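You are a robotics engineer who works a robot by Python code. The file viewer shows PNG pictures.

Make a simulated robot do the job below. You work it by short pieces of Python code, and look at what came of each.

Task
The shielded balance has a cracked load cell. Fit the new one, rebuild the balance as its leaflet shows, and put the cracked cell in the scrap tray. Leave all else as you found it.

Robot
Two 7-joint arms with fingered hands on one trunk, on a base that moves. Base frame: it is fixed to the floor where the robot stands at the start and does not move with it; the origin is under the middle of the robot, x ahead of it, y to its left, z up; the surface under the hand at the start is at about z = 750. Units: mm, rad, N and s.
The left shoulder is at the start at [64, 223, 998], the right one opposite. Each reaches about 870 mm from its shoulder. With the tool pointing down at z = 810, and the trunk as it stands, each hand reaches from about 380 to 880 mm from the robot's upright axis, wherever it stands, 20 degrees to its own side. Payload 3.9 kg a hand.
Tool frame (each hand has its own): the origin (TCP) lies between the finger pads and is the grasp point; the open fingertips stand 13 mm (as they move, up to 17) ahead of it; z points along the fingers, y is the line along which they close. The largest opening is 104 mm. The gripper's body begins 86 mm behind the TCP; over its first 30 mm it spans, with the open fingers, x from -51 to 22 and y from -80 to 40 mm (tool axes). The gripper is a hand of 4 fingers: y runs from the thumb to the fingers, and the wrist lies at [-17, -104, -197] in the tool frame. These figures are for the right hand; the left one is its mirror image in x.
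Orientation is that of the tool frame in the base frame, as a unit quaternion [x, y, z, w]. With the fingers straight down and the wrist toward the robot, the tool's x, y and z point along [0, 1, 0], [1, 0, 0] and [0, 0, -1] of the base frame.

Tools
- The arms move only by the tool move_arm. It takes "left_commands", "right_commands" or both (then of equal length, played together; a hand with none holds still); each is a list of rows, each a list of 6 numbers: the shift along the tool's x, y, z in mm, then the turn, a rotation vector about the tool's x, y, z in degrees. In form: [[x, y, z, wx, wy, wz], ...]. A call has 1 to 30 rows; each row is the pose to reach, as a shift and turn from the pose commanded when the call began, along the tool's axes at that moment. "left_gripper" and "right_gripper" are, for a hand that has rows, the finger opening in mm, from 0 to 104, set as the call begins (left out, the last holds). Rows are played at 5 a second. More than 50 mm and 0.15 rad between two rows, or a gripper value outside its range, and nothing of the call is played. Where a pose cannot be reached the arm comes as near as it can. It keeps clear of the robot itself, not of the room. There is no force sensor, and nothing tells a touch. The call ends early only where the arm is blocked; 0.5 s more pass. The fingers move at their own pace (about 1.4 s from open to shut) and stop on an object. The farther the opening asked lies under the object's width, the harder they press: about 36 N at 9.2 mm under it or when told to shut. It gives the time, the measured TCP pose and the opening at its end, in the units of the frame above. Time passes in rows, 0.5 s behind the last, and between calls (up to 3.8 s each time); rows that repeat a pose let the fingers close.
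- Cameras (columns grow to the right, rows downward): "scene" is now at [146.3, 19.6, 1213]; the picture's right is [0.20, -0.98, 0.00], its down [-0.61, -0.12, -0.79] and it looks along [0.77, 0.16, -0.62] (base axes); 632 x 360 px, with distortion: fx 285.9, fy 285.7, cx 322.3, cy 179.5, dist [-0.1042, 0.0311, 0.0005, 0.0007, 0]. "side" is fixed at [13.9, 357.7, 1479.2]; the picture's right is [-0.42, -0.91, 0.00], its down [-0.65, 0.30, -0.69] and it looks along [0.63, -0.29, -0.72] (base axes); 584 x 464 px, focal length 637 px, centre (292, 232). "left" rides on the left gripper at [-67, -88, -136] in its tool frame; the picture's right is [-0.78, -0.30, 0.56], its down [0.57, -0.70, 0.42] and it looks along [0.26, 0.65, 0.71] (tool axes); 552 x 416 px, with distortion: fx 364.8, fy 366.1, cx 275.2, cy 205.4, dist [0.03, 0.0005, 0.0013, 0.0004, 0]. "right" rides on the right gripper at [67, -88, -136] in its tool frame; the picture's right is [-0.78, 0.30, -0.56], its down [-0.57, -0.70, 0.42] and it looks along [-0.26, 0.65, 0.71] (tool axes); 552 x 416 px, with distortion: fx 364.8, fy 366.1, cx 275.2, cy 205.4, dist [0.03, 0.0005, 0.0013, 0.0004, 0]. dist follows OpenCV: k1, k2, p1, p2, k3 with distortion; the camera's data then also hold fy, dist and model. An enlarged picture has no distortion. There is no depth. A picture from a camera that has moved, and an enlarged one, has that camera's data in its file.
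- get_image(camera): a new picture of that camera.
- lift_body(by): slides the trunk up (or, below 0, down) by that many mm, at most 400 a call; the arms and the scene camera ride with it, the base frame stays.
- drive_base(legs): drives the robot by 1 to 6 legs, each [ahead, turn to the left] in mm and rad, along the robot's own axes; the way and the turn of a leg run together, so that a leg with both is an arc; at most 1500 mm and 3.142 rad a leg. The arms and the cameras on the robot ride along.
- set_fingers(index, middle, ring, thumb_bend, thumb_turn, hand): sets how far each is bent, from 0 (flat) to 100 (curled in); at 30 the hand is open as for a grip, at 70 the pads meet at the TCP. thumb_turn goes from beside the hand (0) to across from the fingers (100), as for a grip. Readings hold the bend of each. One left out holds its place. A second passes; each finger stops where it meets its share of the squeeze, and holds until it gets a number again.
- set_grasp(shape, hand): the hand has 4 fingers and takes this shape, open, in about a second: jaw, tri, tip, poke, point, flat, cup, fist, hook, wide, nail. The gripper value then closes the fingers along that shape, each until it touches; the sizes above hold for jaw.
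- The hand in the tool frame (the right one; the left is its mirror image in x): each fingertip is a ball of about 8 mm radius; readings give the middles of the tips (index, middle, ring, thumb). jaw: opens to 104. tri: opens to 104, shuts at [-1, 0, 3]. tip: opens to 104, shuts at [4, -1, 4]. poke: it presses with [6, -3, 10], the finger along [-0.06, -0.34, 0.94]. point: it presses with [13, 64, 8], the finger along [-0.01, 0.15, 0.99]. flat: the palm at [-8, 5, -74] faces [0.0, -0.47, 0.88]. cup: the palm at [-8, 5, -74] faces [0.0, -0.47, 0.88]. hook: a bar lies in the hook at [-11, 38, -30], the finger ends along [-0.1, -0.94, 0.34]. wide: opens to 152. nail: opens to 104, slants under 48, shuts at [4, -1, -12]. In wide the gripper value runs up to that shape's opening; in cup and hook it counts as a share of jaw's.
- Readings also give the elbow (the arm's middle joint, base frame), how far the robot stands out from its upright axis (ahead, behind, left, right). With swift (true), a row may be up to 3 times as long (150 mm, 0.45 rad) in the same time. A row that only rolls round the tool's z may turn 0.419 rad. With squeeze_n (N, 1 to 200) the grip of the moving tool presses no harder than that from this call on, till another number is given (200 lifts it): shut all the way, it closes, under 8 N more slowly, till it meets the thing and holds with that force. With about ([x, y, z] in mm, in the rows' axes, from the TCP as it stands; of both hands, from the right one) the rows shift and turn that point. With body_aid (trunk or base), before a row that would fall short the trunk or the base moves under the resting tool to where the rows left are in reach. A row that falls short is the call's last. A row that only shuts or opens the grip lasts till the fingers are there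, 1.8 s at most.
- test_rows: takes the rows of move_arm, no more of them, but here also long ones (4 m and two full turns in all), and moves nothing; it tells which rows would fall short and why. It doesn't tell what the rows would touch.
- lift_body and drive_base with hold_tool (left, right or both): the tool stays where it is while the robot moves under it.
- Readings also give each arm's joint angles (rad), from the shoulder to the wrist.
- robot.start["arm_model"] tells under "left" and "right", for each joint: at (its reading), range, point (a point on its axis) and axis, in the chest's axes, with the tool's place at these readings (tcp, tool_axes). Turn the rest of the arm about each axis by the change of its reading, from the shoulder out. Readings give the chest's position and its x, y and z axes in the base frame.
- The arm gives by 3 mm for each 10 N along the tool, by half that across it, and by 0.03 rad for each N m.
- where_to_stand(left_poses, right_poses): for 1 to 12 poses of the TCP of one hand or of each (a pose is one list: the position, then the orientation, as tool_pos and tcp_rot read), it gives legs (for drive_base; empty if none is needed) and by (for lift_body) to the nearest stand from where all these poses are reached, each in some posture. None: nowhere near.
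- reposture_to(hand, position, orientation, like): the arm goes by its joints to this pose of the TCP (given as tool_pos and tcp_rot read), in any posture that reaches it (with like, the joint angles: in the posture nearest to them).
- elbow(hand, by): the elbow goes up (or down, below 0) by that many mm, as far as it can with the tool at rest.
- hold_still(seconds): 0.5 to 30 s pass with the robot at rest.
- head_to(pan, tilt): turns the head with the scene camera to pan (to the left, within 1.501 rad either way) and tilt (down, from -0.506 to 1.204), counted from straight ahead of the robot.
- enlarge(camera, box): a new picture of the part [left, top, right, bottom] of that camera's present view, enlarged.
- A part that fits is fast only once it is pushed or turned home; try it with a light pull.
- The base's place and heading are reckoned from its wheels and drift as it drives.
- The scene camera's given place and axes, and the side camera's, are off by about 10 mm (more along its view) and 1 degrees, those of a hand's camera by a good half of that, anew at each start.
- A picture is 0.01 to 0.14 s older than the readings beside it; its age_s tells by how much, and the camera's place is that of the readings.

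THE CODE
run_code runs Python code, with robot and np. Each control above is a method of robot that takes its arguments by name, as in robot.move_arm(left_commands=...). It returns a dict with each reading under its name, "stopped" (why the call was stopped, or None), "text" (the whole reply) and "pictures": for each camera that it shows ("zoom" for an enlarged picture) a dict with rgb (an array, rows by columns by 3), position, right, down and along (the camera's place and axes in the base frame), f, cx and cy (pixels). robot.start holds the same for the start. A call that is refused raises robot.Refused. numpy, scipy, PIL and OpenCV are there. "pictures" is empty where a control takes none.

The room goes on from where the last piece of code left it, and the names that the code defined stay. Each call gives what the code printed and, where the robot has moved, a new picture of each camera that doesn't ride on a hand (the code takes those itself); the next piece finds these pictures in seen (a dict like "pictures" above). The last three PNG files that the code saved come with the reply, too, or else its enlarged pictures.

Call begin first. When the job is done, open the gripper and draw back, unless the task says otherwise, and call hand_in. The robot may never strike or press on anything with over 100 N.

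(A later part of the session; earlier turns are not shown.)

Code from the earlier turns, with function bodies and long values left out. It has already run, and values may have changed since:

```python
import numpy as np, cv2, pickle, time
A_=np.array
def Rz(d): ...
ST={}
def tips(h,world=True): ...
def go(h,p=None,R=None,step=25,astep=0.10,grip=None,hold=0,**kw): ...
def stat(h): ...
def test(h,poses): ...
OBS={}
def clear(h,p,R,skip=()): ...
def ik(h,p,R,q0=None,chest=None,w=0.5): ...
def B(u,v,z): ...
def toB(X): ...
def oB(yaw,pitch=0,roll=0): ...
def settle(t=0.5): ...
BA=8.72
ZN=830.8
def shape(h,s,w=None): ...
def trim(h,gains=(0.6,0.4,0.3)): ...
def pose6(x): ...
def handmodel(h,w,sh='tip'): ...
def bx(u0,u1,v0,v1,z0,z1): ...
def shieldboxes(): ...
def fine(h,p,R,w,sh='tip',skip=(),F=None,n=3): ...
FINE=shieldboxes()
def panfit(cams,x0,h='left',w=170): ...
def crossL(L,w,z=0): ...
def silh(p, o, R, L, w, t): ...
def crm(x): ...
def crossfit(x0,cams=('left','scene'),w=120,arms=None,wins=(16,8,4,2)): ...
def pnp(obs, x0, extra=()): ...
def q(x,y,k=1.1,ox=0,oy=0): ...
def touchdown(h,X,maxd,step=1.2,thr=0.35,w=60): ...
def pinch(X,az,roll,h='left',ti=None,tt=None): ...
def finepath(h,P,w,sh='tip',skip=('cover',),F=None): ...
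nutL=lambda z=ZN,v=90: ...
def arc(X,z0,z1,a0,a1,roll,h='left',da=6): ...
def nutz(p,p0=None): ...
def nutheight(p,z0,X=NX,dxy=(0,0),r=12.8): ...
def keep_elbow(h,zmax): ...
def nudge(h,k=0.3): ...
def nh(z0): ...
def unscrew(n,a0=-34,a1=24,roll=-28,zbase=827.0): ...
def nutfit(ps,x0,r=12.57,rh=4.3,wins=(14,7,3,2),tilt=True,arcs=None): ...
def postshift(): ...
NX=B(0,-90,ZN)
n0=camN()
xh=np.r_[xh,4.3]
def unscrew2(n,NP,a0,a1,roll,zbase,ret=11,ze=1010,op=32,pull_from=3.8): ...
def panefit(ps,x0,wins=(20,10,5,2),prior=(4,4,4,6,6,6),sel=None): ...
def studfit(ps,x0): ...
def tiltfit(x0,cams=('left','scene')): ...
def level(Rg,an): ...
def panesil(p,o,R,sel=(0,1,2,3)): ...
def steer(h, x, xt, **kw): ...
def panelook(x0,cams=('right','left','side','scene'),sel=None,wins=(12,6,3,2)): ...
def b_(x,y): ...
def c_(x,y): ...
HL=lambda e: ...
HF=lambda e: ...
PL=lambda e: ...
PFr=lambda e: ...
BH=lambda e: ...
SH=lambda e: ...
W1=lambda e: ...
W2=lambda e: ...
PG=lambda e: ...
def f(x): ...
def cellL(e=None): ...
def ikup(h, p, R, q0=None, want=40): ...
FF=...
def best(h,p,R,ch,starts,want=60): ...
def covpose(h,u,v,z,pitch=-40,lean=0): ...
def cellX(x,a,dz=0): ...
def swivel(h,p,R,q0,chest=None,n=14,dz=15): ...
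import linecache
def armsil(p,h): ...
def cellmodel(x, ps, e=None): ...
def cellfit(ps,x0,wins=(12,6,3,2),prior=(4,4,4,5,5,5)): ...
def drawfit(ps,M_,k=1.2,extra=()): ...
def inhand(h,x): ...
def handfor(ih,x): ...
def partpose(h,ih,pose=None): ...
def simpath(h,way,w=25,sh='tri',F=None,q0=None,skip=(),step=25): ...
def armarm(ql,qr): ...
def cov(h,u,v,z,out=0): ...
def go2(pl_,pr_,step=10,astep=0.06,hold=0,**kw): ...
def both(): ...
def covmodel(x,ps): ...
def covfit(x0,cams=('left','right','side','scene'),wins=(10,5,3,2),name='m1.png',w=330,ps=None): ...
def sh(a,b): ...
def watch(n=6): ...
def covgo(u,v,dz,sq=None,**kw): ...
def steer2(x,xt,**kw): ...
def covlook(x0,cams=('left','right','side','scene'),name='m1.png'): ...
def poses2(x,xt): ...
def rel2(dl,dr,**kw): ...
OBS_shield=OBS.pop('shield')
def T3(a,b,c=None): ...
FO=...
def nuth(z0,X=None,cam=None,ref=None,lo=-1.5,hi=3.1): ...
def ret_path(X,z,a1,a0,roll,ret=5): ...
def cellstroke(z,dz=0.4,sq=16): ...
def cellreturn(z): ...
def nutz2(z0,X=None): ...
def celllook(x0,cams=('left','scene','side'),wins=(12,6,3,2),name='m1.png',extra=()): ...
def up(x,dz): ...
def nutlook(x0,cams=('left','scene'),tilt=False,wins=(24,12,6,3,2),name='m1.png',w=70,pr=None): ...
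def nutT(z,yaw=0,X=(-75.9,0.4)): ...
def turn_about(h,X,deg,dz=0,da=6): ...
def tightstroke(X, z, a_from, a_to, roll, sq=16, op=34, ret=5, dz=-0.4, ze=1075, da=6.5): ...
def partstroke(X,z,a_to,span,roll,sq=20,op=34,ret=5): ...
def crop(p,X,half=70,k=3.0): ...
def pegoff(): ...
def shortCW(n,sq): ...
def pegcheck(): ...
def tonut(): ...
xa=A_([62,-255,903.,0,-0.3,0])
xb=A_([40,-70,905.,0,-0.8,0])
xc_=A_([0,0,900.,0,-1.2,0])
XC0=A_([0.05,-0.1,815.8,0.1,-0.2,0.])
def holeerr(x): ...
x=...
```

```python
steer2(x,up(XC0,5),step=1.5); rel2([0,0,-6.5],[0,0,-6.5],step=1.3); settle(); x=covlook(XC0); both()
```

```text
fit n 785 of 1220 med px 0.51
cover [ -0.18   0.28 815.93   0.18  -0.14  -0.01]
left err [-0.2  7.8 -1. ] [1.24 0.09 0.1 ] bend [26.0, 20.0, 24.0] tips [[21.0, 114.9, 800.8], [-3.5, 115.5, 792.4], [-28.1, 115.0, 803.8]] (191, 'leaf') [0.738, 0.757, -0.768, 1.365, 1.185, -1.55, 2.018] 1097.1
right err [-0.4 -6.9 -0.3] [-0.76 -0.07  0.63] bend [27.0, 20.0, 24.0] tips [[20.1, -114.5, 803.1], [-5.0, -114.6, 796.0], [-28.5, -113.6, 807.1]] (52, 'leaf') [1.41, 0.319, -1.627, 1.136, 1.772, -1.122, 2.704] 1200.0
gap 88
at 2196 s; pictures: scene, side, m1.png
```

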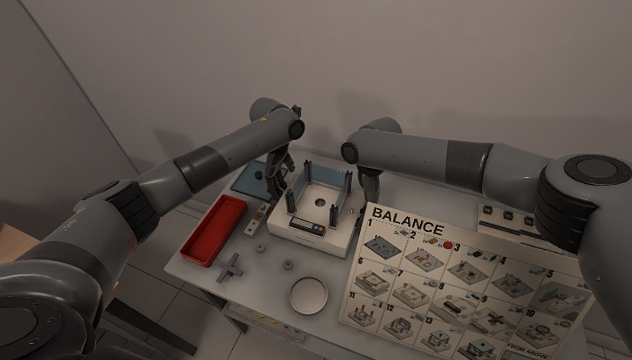

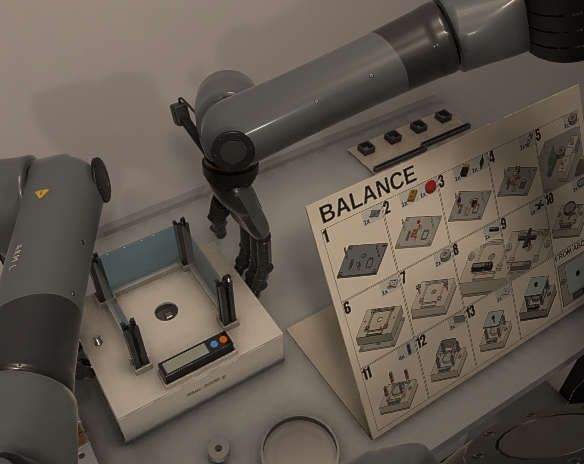

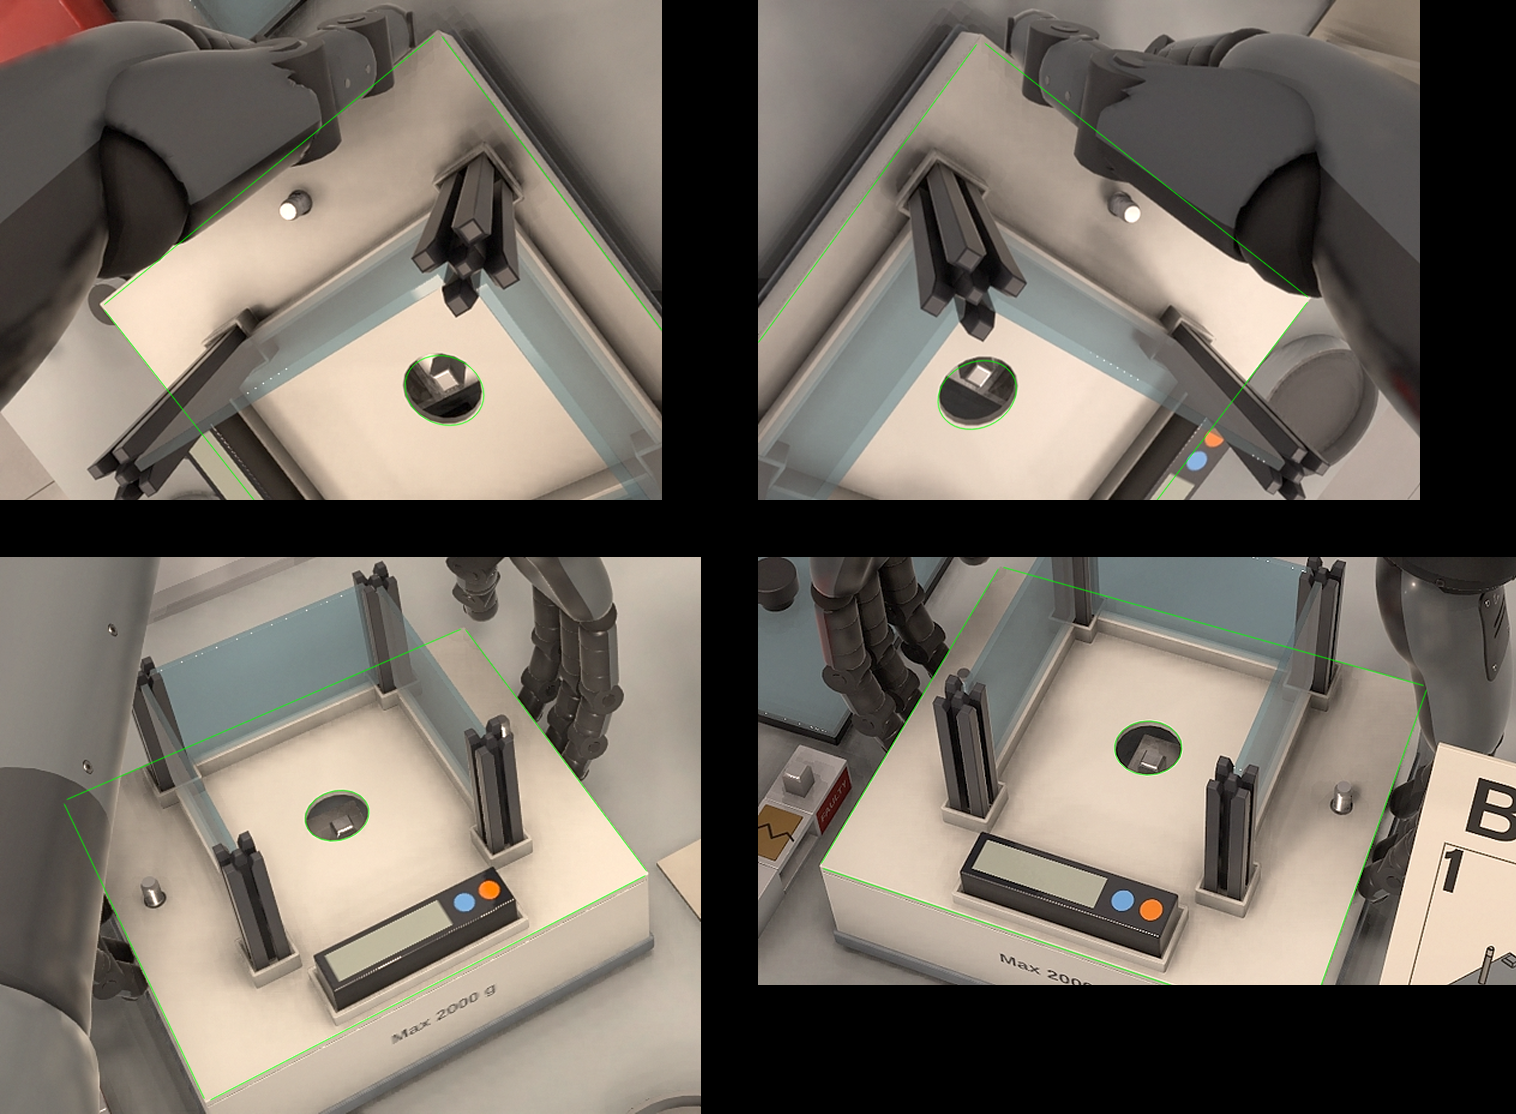

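```python
rel2([0,7,1],[0,-8,1],step=2); rel2([0,9,0],[0,-9,0],step=4); rel2([0,3,60],[0,-3,60],step=12); rel2([0,25,70],[0,-10,70],step=20); settle()
OBS['shield']=OBS_shield; OBS['bal']=bx(-110,84,-110,110,751,816)
for k in('pcover','pshield'): OBS.pop(k,None); FO.pop(k,None)
x=covlook(XC0,cams=('side','scene','right'))
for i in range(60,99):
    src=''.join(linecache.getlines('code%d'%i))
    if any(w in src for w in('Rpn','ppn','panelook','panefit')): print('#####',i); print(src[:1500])
```

```text
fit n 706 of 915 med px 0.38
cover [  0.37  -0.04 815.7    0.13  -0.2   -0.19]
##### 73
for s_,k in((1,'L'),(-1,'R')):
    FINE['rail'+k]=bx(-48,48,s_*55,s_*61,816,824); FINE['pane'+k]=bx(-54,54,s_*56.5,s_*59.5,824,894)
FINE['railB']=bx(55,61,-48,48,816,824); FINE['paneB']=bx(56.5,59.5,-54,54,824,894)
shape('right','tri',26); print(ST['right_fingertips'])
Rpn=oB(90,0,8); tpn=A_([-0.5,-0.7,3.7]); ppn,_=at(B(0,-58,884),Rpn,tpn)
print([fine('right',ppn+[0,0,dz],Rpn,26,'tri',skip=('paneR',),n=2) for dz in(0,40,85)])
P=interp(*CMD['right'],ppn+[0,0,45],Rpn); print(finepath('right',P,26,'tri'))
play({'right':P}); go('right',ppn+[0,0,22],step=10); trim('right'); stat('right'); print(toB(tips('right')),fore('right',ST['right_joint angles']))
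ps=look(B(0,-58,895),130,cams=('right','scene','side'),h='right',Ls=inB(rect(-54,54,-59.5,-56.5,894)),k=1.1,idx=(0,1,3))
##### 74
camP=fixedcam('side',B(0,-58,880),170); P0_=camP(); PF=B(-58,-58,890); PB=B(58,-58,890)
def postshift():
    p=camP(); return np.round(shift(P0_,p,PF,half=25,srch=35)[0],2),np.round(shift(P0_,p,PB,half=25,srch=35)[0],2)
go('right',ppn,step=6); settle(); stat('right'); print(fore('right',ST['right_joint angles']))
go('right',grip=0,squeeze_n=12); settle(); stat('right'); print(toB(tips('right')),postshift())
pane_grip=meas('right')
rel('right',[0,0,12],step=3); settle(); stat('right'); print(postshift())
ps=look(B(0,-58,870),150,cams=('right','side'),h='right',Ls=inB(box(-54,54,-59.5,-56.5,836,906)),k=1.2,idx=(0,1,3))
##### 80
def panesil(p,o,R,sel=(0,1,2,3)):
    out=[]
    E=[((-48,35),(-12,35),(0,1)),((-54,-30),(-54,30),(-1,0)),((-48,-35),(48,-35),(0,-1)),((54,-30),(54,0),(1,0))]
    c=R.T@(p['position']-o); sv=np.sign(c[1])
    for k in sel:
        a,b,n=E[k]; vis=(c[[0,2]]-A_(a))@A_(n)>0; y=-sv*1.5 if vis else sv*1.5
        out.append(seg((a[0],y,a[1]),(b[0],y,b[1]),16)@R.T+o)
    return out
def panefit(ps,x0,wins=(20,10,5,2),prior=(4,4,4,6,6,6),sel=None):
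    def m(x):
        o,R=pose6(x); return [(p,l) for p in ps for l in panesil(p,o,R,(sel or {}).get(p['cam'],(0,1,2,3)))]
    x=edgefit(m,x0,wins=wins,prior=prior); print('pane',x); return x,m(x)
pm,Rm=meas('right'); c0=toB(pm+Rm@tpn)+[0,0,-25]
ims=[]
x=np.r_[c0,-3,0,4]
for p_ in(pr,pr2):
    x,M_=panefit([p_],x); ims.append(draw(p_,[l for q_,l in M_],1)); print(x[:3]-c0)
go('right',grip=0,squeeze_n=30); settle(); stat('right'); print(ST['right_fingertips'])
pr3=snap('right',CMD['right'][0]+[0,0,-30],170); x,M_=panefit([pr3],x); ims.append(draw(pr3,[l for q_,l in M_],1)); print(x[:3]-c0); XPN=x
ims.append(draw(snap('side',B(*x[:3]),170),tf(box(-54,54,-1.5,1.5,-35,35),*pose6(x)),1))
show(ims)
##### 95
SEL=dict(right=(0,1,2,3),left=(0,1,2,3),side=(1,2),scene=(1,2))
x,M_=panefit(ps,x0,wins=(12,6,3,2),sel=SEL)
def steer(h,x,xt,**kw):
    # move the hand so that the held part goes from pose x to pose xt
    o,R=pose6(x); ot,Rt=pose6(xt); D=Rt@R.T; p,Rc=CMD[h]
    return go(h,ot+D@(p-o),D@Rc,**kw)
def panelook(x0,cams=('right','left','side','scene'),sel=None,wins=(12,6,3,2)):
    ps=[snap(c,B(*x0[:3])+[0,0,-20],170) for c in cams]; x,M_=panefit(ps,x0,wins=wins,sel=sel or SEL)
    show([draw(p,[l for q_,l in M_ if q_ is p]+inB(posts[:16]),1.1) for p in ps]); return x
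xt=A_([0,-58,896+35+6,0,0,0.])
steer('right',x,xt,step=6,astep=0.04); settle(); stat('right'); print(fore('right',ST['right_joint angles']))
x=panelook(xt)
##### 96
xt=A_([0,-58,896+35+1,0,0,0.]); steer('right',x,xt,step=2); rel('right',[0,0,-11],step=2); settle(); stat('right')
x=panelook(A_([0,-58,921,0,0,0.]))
at 2202 s; pictures: scene, side, m1.png
```

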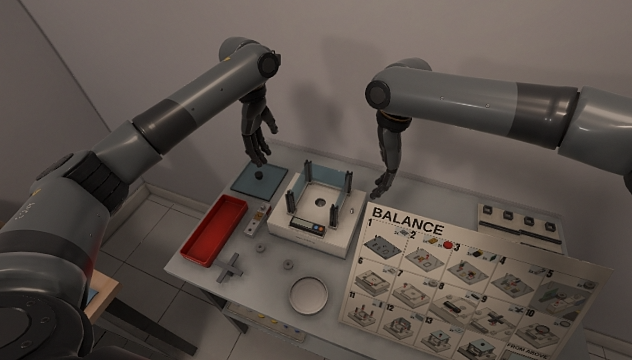

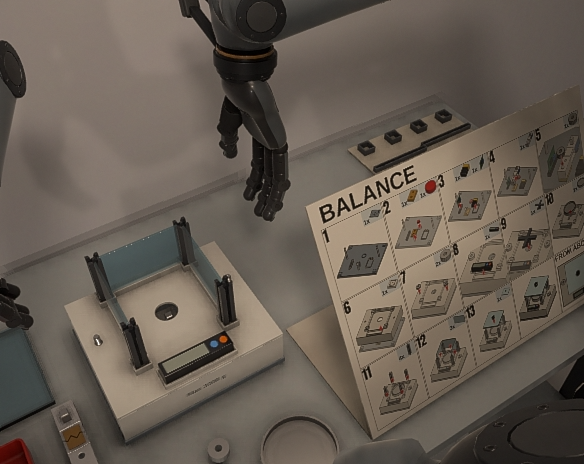

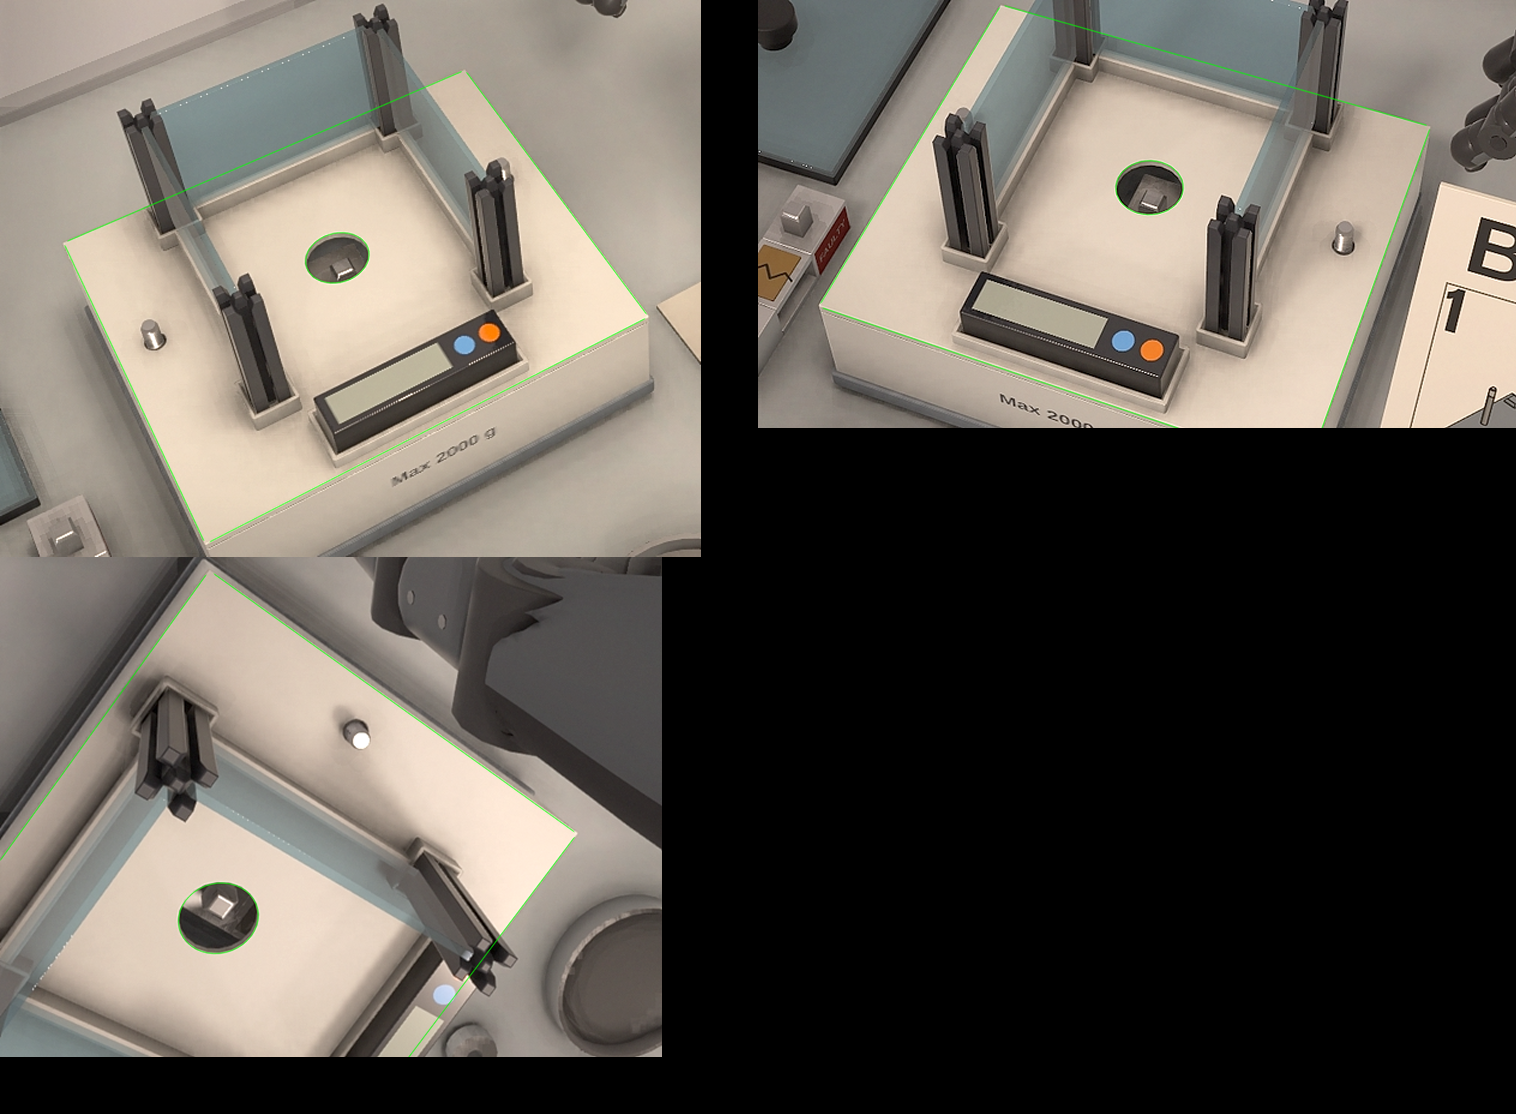

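```python
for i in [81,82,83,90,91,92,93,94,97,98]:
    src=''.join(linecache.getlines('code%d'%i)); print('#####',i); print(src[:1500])
print(toB(NX),xh,ZN)
```

```text
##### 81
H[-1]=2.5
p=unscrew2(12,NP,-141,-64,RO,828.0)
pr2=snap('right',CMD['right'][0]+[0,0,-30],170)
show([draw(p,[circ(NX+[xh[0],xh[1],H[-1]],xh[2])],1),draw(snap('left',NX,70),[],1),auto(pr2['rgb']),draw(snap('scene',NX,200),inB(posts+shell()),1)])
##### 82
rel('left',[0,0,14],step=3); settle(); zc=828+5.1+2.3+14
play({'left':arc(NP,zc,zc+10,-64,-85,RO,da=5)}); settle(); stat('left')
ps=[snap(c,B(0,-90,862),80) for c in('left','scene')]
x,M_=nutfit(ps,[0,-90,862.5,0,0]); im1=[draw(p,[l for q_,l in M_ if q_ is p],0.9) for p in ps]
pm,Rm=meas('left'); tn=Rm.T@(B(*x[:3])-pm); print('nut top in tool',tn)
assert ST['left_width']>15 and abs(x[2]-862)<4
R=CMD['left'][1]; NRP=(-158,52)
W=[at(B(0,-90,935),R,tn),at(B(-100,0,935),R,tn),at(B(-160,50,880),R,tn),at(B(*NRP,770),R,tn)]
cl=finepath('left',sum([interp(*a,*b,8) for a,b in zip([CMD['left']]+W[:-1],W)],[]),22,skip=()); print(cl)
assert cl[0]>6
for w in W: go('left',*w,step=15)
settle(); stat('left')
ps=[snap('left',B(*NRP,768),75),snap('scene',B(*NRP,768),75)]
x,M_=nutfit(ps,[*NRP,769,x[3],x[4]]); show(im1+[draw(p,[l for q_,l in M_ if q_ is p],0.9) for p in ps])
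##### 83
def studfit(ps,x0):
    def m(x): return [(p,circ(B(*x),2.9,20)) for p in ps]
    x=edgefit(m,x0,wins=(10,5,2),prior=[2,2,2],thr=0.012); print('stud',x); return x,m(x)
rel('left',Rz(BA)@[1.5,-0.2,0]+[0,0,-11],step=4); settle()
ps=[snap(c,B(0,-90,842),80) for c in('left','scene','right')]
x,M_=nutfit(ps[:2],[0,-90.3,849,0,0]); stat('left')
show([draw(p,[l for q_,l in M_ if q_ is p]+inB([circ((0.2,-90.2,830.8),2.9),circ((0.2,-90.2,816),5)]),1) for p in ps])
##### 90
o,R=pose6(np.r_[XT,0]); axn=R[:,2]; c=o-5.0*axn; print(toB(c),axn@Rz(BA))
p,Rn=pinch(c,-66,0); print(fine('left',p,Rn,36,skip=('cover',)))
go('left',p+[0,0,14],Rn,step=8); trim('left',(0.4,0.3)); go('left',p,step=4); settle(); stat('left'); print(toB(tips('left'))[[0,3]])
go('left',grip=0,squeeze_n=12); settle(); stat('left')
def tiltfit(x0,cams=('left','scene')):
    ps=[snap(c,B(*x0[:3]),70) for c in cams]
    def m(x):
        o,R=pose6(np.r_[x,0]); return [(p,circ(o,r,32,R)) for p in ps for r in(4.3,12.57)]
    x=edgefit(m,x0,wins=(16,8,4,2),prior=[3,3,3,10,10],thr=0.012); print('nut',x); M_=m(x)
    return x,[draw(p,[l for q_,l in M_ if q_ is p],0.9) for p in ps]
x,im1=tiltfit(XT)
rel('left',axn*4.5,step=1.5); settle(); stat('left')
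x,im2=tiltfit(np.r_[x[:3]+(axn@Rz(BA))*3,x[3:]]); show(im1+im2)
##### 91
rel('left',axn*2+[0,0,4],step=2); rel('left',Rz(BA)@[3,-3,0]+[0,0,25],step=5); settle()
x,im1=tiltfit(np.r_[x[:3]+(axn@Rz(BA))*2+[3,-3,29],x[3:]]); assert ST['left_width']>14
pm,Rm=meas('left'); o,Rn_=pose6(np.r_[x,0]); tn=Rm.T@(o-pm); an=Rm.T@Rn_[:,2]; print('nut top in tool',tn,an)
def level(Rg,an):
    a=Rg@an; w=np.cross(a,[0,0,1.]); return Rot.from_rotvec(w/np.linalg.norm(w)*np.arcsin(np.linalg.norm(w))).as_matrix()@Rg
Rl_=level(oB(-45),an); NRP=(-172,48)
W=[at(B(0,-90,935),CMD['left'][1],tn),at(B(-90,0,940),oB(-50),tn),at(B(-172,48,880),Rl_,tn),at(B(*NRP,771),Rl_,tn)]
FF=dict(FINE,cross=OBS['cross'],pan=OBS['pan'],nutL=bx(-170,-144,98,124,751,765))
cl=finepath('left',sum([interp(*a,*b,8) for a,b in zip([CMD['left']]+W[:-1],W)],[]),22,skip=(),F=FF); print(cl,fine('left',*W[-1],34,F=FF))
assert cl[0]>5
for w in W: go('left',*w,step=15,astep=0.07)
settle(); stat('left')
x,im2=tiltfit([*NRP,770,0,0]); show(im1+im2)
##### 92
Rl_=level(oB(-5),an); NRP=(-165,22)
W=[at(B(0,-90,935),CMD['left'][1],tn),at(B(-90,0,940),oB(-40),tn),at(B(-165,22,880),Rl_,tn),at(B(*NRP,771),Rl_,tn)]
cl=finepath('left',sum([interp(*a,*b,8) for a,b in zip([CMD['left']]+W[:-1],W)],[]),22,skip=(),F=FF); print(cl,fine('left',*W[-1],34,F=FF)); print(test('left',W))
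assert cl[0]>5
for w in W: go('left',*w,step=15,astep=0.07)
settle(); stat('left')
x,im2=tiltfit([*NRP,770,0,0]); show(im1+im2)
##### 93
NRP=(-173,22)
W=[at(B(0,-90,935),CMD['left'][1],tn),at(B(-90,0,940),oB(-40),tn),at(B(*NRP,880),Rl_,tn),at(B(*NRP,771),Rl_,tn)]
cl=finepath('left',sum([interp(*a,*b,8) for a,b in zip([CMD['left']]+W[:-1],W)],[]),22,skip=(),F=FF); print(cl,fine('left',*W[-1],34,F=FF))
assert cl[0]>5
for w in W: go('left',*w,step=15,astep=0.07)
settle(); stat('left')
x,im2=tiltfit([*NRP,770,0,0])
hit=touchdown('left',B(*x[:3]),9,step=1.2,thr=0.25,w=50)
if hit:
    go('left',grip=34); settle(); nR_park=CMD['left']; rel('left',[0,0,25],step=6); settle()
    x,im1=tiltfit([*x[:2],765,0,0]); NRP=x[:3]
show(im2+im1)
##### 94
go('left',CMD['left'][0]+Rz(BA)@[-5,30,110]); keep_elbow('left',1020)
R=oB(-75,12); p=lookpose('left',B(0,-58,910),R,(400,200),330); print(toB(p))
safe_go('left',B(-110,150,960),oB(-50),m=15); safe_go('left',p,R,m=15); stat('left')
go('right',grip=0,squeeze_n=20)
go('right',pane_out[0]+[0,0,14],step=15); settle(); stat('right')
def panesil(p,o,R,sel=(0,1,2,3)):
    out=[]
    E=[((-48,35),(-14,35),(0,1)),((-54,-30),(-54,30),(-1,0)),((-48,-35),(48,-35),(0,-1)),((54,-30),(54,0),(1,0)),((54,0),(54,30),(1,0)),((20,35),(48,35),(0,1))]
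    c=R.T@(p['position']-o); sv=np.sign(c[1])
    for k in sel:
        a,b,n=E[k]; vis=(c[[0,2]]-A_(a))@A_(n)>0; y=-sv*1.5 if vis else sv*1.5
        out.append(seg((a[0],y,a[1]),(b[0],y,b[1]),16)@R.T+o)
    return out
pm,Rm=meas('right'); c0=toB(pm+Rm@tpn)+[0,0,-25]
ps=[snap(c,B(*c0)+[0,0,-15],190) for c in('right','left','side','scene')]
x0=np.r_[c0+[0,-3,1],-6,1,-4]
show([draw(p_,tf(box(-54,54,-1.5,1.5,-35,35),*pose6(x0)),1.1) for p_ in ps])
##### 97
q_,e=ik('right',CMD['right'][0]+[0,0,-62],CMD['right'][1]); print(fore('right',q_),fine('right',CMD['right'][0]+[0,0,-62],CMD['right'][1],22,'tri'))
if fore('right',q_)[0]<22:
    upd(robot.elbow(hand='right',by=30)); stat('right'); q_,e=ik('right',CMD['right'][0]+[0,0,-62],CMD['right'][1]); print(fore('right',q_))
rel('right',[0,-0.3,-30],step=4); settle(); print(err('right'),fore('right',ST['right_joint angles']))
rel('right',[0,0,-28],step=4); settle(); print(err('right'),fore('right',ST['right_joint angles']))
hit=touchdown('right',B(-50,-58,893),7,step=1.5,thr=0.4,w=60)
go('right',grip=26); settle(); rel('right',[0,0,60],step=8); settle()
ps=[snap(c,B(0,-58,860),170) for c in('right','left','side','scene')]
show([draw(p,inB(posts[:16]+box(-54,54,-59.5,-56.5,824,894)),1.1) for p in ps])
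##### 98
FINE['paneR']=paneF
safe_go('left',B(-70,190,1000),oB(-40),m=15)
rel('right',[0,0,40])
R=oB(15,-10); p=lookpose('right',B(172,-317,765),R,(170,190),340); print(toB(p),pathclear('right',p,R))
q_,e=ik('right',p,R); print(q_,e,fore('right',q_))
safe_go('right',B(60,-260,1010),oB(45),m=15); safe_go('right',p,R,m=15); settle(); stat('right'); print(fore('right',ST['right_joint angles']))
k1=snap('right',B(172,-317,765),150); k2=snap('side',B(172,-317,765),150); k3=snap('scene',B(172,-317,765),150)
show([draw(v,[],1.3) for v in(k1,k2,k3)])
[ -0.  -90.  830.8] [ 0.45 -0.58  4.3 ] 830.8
at 2202 s; pictures: none, as the robot has not moved
```

```python
import inspect
import linecache,re
ks=sorted([int(k[4:]) for k in linecache.cache if re.fullmatch(r'code\d+',k)])
print(ks[:5],ks[-5:],len(ks))
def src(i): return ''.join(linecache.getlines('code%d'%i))
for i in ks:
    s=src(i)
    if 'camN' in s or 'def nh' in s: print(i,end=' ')
print()
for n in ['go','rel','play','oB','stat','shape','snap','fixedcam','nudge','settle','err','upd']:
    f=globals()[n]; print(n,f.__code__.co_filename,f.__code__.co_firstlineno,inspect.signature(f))
```

```text
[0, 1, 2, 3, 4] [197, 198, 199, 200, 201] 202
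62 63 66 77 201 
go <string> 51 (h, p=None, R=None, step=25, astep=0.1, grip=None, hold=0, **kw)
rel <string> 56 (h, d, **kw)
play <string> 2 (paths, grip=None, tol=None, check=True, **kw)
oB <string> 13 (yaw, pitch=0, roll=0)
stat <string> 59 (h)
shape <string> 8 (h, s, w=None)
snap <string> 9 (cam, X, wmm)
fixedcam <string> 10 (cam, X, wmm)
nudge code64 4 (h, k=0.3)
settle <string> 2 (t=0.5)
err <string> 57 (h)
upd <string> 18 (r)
at 2202 s; pictures: none, as the robot has not moved
```

```python
print(n0['position'],toB(n0['position']))
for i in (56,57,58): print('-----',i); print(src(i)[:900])
stat('left'); stat('right')
print(list(FF.keys())); print(list(FO.keys())); print(list(OBS.keys())); print(list(FINE.keys()))
way=[(B(0,150,975),oB(45,-25)),(B(-10,150,975),oB(-15,0)),(B(-120,130,960),oB(-25,0))]
simpath('left',way,w=30,sh='tri',F=FF)
print(test('left',way[:2])[:300])
```

```text
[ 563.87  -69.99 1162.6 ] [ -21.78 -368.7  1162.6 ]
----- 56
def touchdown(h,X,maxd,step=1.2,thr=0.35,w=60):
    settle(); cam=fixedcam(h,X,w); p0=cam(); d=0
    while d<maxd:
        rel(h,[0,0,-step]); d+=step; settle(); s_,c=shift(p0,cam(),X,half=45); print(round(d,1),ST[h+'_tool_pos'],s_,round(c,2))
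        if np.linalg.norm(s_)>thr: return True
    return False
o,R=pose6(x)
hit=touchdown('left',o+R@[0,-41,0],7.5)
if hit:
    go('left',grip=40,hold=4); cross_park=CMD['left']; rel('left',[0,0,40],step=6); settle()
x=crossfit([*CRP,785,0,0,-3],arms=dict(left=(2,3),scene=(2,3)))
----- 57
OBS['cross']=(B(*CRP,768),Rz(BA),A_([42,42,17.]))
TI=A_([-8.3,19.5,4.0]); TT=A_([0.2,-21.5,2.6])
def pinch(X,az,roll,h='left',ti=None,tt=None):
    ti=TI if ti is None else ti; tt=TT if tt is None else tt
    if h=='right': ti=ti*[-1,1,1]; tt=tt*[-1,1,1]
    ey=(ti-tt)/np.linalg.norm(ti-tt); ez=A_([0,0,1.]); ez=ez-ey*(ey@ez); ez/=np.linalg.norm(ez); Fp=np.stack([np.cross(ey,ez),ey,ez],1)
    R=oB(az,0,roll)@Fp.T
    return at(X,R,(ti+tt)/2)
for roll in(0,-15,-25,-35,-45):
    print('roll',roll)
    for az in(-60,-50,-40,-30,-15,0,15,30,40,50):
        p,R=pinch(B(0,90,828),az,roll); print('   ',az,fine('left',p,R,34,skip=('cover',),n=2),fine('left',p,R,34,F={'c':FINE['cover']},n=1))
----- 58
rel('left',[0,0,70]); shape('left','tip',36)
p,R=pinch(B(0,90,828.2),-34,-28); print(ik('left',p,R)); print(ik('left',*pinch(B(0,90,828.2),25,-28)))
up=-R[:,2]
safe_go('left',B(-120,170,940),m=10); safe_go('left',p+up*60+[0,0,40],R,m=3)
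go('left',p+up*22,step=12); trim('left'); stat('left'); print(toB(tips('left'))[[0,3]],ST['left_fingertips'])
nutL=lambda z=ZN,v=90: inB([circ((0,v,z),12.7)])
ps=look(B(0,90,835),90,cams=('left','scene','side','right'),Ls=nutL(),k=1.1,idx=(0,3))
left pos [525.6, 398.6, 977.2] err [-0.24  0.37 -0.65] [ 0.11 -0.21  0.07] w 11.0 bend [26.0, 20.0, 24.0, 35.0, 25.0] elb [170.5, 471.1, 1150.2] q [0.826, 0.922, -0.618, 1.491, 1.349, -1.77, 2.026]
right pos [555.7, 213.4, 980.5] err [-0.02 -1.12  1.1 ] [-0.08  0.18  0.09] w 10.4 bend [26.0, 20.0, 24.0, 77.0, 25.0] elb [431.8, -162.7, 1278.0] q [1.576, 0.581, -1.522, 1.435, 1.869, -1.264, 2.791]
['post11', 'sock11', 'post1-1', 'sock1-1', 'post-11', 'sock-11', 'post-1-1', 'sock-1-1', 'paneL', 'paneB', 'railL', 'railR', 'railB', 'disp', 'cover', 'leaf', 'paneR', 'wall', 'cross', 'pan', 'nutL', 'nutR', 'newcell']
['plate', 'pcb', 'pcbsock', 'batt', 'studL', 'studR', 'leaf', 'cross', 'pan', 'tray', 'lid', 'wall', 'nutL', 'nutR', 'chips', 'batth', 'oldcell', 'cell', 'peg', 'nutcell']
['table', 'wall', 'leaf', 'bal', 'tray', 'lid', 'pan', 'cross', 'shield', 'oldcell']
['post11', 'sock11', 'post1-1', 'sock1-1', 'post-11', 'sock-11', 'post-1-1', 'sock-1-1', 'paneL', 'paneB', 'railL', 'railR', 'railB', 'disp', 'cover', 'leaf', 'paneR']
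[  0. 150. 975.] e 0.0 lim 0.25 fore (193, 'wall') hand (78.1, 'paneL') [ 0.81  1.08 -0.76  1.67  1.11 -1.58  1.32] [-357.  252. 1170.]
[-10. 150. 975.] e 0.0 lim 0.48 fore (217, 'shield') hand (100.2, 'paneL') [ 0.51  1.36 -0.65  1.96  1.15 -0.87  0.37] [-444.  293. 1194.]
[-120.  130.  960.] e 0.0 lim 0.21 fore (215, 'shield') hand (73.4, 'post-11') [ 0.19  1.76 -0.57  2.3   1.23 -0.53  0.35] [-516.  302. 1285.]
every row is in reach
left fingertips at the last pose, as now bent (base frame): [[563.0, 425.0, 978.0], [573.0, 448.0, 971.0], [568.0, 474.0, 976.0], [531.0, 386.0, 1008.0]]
at 2202 s; pictures: scene, side
```

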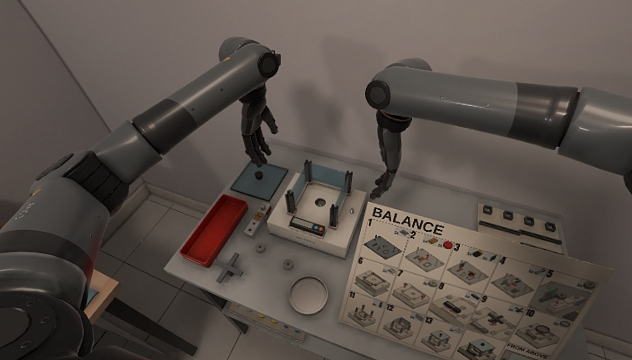

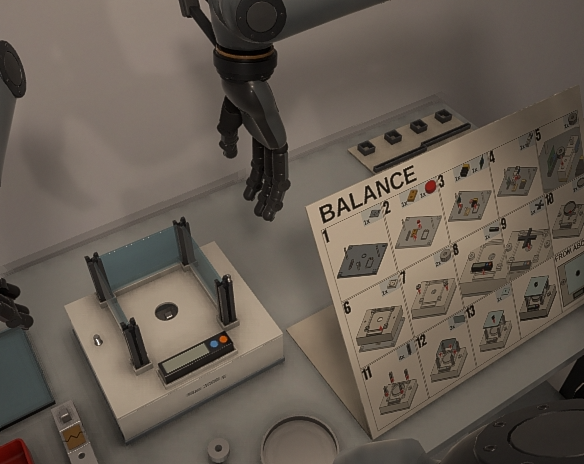

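```python
for w_ in way[:2]:
    go('left',*w_,step=20,astep=0.1); stat('left')
keep_elbow('left',1060); stat('left')
shape('left','tip',34); stat('left')
XL=B(-156.9,110.5,766)
F2=dict(FF,tray=FO['tray'],oldcell=FO['oldcell'],lid=FO['lid']); F2.pop('newcell'); FF=F2
for az in (-34,-20,-10,0,10,24):
    for ro in(-28,-15,0):
        pg=pinch([XL[0],XL[1],761.8],az,ro); q_,e=ik('left',*pg,A_(ST['left_joint angles']))
        print(az,ro,fine('left',*pg,34,'tip',F=FF,skip=('nutL',),n=2),round(e,1),np.round(q_,2),clear('left',*pg))
```

```text
left pos [506.8, 446.9, 974.7] err [ 0.04  0.88 -0.3 ] [0.14 0.17 0.07] w 11.0 bend [26.0, 20.0, 24.0, 35.0, 25.0] elb [139.9, 494.4, 1171.9] q [0.82, 1.08, -0.768, 1.665, 1.112, -1.585, 1.319]
left pos [495.6, 444.9, 974.5] err [-1.27  0.4  -0.5 ] [ 0.24 -0.09 -0.04] w 11.0 bend [26.0, 20.0, 24.0, 35.0, 25.0] elb [44.2, 522.8, 1191.1] q [0.506, 1.353, -0.642, 1.957, 1.141, -0.874, 0.372]
left pos [497.4, 445.5, 973.3] err [ 0.53  1.   -1.7 ] [ 0.08 -0.09  0.12] w 11.0 bend [26.0, 20.0, 24.0, 35.0, 25.0] elb [61.1, 456.1, 1058.4] q [0.295, 0.824, -0.155, 1.913, 0.867, -1.306, 0.101]
left pos [497.6, 445.4, 973.3] err [ 0.73  0.9  -1.7 ] [ 0.08 -0.09  0.12] w 34.6 bend [57.0, 93.0, 95.0, 57.0, 100.0] elb [59.6, 458.5, 1058.1] q [0.295, 0.826, -0.157, 1.913, 0.867, -1.306, 0.103]
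-34 -28 [(-16.6, 'oldcell'), (-5.2, 'cover')] 0.0 [-0.09  0.74 -0.16  1.72  1.35 -1.09 -0.32] (-30.391461572102386, 'bal')
-34 -15 [(-9.7, 'oldcell'), (-0.2, 'cover')] 0.0 [-0.19  0.75 -0.2   1.88  1.09 -0.94 -0.25] (-26.45410326596472, 'bal')
-34 0 [(0.7, 'cross'), (3.3, 'cover')] 0.0 [-0.29  0.73 -0.27  2.    0.69 -0.81 -0.14] (-22.826832198334145, 'bal')
-20 -28 [(-21.7, 'oldcell'), (-1.0, 'cover')] 0.0 [-0.2   0.74 -0.15  1.83  1.2  -0.92 -0.06] (-21.366140731762098, 'cross')
-20 -15 [(-11.3, 'oldcell'), (-2.0, 'cover')] 0.0 [-0.27  0.71 -0.21  1.95  0.83 -0.85  0.07] (-21.618051875845897, 'cross')
-20 0 [(-2.2, 'cross'), (0.8, 'oldcell')] 0.0 [-0.34  0.58 -0.25  2.02  0.38 -0.84  0.12] (-27.21729454868975, 'bal')
-10 -28 [(-16.1, 'oldcell'), (-1.0, 'cross')] 0.0 [-0.28  0.67 -0.13  1.9   1.01 -0.85  0.15] (-23.225233692645638, 'oldcell')
-10 -15 [(-11.3, 'oldcell'), (-1.6, 'cross')] 0.0 [-0.32  0.62 -0.2   1.99  0.62 -0.85  0.27] (-19.48354153805417, 'oldcell')
-10 0 [(-2.9, 'cross'), (-0.0, 'cover')] 0.0 [-0.33  0.66 -0.36  2.02  0.16 -0.82  0.51] (-19.364397398602605, 'bal')
0 -28 [(-10.1, 'oldcell'), (-2.9, 'cross')] 0.0 [-0.34  0.55 -0.1   1.95  0.79 -0.84  0.33] (-20.136902245779446, 'oldcell')
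0 -15 [(-6.9, 'oldcell'), (-2.5, 'cross')] 0.0 [-0.36  0.54 -0.21  2.    0.4  -0.84  0.48] (-16.381400769716727, 'oldcell')
0 0 [(-1.5, 'cross'), (0.4, 'cover')] 0.0 [-0.36  0.41 -0.28  2.01 -0.02 -0.92  0.51] (-20.13436230088775, 'oldcell')
10 -28 [(-13.2, 'oldcell'), (-3.6, 'cross')] 0.0 [-0.39  0.37 -0.06  1.98  0.55 -0.86  0.45] (-21.966524856811134, 'oldcell')
10 -15 [(-9.5, 'oldcell'), (-1.4, 'cross')] 0.0 [-0.39  0.35 -0.17  2.01  0.19 -0.9   0.57] (-13.243960576484259, 'oldcell')
10 0 [(-0.2, 'oldcell'), (3.5, 'cross')] 0.0 [-0.34  0.46 -0.36  1.99 -0.17 -0.98  0.82] (-12.002561940612374, 'oldcell')
24 -28 [(-5.5, 'oldcell'), (-0.1, 'cross')] 0.0 [-0.43  0.15 -0.05  2.01  0.23 -0.85  0.64] (-17.52407953931447, 'table')
24 -15 [(-5.2, 'oldcell'), (5.6, 'cross')] 0.0 [-0.41  0.27 -0.21  2.   -0.09 -0.93  0.88] (-13.974771902298246, 'oldcell')
24 0 [(-3.3, 'oldcell'), (11.9, 'cross')] 0.0 [-0.31  0.42 -0.4   1.96 -0.33 -1.13  1.09] (-21.034551862011767, 'oldcell')
at 2212 s; pictures: scene, side
```

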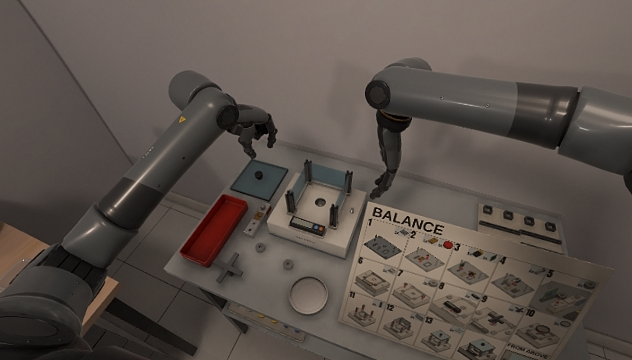

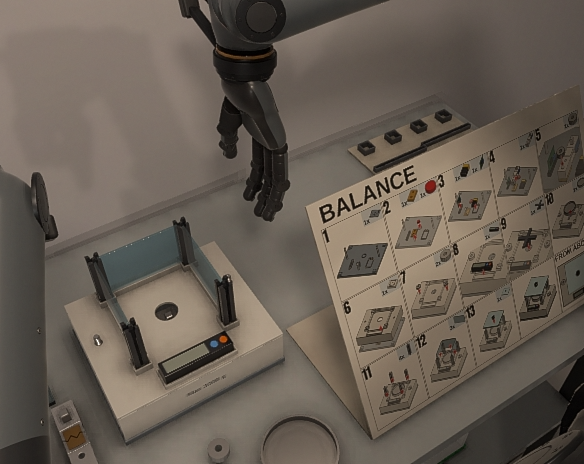

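```python
print(FO['cross'],FO['oldcell'],FO['pan'])
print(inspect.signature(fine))
Fc=dict(FF); Fc.pop('cross')
cx,cy=-243.6,150.9
Fc['crossU']=bx(cx-42,cx+42,cy-8,cy+8,751,784); Fc['crossV']=bx(cx-8,cx+8,cy-42,cy+42,751,784)
FF=Fc
print('pick')
for ro in(-28,-22,-16,-10):
  for az in (-150,-135,-120,-105,-90,-75,-60,-45,-30,0,30,45,60,75):
        pg=pinch([XL[0],XL[1],761.8],az,ro); q_,e=ik('left',*pg,A_(ST['left_joint angles']))
        c=fine('left',*pg,32,'tip',F=FF,skip=('nutL',),n=2)
        if c[0][0]>-3: print(az,ro,c,round(e,1),np.round(q_,2))
print('place')
for ro in(-28,-22,-16,-10,0):
  print(ro,[(az,fine('left',*pinch(B(0,90,831.5),az,ro),32,'tip',F=FF,skip=('cover',),n=1)[0]) for az in(-45,-34,-20,0,12,24,36)])
```

```text
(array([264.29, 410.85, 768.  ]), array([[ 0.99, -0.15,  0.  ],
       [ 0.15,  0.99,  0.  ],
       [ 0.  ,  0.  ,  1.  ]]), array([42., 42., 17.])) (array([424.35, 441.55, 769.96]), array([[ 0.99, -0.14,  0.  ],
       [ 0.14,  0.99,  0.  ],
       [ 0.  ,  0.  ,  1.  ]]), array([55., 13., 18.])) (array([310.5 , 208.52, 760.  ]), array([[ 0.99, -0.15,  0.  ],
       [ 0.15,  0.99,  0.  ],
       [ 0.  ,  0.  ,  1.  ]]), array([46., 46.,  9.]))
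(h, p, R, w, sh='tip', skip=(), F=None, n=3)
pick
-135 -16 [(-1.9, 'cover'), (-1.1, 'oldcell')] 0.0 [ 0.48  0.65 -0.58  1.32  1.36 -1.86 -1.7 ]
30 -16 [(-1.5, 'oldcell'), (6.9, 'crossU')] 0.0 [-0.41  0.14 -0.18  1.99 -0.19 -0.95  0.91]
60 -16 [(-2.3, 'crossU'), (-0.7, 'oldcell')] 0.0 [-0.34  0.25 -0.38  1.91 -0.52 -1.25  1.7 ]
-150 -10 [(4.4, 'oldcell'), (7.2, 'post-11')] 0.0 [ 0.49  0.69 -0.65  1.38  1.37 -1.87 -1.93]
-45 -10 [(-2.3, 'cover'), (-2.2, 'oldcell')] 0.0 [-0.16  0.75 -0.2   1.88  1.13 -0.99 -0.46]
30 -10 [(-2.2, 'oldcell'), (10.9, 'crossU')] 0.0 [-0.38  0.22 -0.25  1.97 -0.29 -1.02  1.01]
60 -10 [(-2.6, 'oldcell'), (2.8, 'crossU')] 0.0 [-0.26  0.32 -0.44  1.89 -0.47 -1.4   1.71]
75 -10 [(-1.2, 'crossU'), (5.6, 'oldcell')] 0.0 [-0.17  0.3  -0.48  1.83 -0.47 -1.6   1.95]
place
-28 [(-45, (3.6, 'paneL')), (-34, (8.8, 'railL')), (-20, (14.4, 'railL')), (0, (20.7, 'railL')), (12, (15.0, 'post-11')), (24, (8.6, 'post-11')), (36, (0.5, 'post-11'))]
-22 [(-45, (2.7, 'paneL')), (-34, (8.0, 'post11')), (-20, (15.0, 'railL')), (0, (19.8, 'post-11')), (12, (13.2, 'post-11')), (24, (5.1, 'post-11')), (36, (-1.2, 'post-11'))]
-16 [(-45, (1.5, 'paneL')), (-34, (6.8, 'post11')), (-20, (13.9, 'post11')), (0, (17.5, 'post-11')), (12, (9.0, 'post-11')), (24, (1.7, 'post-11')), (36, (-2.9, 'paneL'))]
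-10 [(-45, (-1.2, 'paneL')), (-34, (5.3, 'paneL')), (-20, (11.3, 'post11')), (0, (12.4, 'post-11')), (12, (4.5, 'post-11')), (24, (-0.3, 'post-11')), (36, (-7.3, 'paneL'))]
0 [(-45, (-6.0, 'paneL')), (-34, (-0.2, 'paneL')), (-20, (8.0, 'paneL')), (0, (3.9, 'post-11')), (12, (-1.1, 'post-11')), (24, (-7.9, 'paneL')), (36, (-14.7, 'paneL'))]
at 2212 s; pictures: none, as the robot has not moved
```

```python
print('pick')
for ro in(-4,2,8,15):
  for az in (-90,-75,-60,-45,-34,-20,0,15,30):
        pg=pinch([XL[0],XL[1],761.8],az,ro); q_,e=ik('left',*pg,A_(ST['left_joint angles']))
        c=fine('left',*pg,32,'tip',F=FF,skip=('nutL',),n=2)
        if c[0][0]>2: print(az,ro,c,round(e,1),np.round(q_,2))
print('regrip')
for uv in((-170,68),(-180,68),(-190,70),(-170,58),(-185,60)):
  X_=B(*uv,761.8)
  print(uv,[(az,fine('left',*pinch(X_,az,-28),32,'tip',F=FF,skip=('nutL',),n=1)[0]) for az in(-45,-34,-20,0,12,24)])
```

```text
pick
-45 2 [(3.6, 'cover'), (6.7, 'crossU')] 0.0 [-0.25  0.8  -0.28  1.99  0.88 -0.8  -0.38]
-34 2 [(3.6, 'cover'), (5.6, 'oldcell')] 0.0 [-0.3   0.72 -0.28  2.01  0.63 -0.79 -0.13]
-20 2 [(2.4, 'oldcell'), (2.5, 'cover')] 0.0 [-0.33  0.66 -0.32  2.02  0.31 -0.8   0.23]
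-90 8 [(2.2, 'cover'), (14.2, 'oldcell')] 0.0 [-0.06  0.73 -0.17  1.79  1.36 -1.25 -1.38]
-45 8 [(6.1, 'cover'), (6.3, 'crossU')] 0.0 [-0.29  0.81 -0.32  2.02  0.71 -0.71 -0.32]
-34 8 [(5.2, 'cover'), (9.7, 'crossU')] 0.0 [-0.33  0.68 -0.31  2.03  0.44 -0.75 -0.09]
-20 8 [(3.9, 'cover'), (7.4, 'oldcell')] 0.0 [-0.35  0.6  -0.34  2.02  0.13 -0.79  0.25]
15 8 [(3.1, 'cover'), (3.5, 'oldcell')] 0.0 [-0.27  0.51 -0.48  1.95 -0.35 -1.14  1.01]
-90 15 [(7.8, 'cover'), (15.0, 'oldcell')] 0.0 [-0.14  0.73 -0.14  1.85  1.36 -1.14 -1.48]
-75 15 [(4.7, 'cover'), (10.1, 'crossU')] 0.0 [-0.23  0.8  -0.2   1.95  1.23 -0.89 -1.17]
-60 15 [(4.5, 'cover'), (4.8, 'crossU')] 0.0 [-0.27  0.93 -0.36  2.02  0.93 -0.61 -0.66]
-45 15 [(6.4, 'crossU'), (9.2, 'cover')] 0.0 [-0.34  0.77 -0.34  2.04  0.5  -0.64 -0.28]
-34 15 [(7.6, 'cover'), (11.2, 'crossU')] 0.0 [-0.38  0.62 -0.33  2.04  0.23 -0.7  -0.07]
-20 15 [(5.5, 'cover'), (13.3, 'oldcell')] 0.0 [-0.35  0.65 -0.43  2.01 -0.11 -0.77  0.42]
30 15 [(3.0, 'cover'), (3.7, 'oldcell')] 0.0 [-0.11  0.53 -0.64  1.86 -0.42 -1.47  1.29]
regrip
(-170, 68) [(-45, (-10.1, 'cover')), (-34, (-0.9, 'cover')), (-20, (7.3, 'cover')), (0, (11.5, 'oldcell')), (12, (18.3, 'cover')), (24, (13.0, 'crossU'))]
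(-180, 68) [(-45, (-3.0, 'cover')), (-34, (7.8, 'cover')), (-20, (12.3, 'oldcell')), (0, (16.6, 'crossU')), (12, (15.9, 'crossU')), (24, (6.2, 'crossU'))]
(-190, 70) [(-45, (7.0, 'cover')), (-34, (11.4, 'crossV')), (-20, (10.9, 'crossV')), (0, (12.9, 'crossU')), (12, (7.2, 'crossU')), (24, (1.1, 'crossU'))]
(-170, 58) [(-45, (-11.1, 'cover')), (-34, (-2.5, 'cover')), (-20, (7.3, 'cover')), (0, (13.4, 'cover')), (12, (11.3, 'nutR')), (24, (6.3, 'nutR'))]
(-185, 60) [(-45, (1.0, 'cover')), (-34, (5.5, 'nutR')), (-20, (10.9, 'nutR')), (0, (18.8, 'nutR')), (12, (15.5, 'crossU')), (24, (9.9, 'crossU'))]
at 2212 s; pictures: none, as the robot has not moved
```

```python
AZp,RLp=-42,8
way=[(B(-100,140,930),pinch(XL,AZp,RLp)[1]),pinch([XL[0],XL[1],850],AZp,RLp),pinch([XL[0],XL[1],785],AZp,RLp),pinch([XL[0],XL[1],761.8],AZp,RLp)]
simpath('left',way,w=34,sh='tip',F=FF,skip=('nutL',),step=10); print(test('left',way)[:100])
go('left',*way[0],step=20); go('left',*way[1],step=18); keep_elbow('left',1020); go('left',*way[2],step=12); trim('left',(0.6,0.3)); stat('left')
xn=nutlook([-156.9,110.5,766,0,0]); print(np.round([toB(t) for t in tips('left')[[0,3]]],1))
```

```text
[-100.  140.  930.] e 0.0 lim 0.31 fore (195, 'shield') hand (57.1, 'post-11') [-0.11  0.87 -0.04  2.2   0.9  -1.12 -0.2 ] [-546.  234. 1049.]
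[-154.  113.  854.] e 0.0 lim 0.26 fore (166, 'shield') hand (35.1, 'cover') [-0.34  0.78 -0.14  2.25  0.7  -0.96 -0.24] [-608.  205. 1035.]
[-154.  113.  789.] e 0.0 lim 0.28 fore (142, 'shield') hand (6.2, 'cover') [-0.33  0.71 -0.23  2.09  0.65 -0.82 -0.31] [-607.  189. 1020.]
[-154.  113.  766.] e 0.0 lim 0.44 fore (123, 'table') hand (5.7, 'cover') [-0.32  0.69 -0.26  2.03  0.64 -0.78 -0.34] [-604.  183. 1015.]
every row is in reach
left fingertips at the last pose, as now bent (base frame): [[379.0, 370.0, 76
left pos [359.2, 386.3, 789.2] err [-0.51  0.07  0.35] [-0.09  0.05  0.13] w 34.6 bend [57.0, 93.0, 95.0, 57.0, 100.0] elb [-97.4, 355.7, 996.2] q [-0.333, 0.546, -0.15, 2.086, 0.641, -0.932, -0.452]
fit n 143 of 140 med px 0.6
nut [-157.56  110.6   764.33    0.     -0.  ]
[[-138.5   94.5  785.1]
 [-176.9  126.7  784.4]]
at 2221 s; pictures: scene, side, m1.png
```

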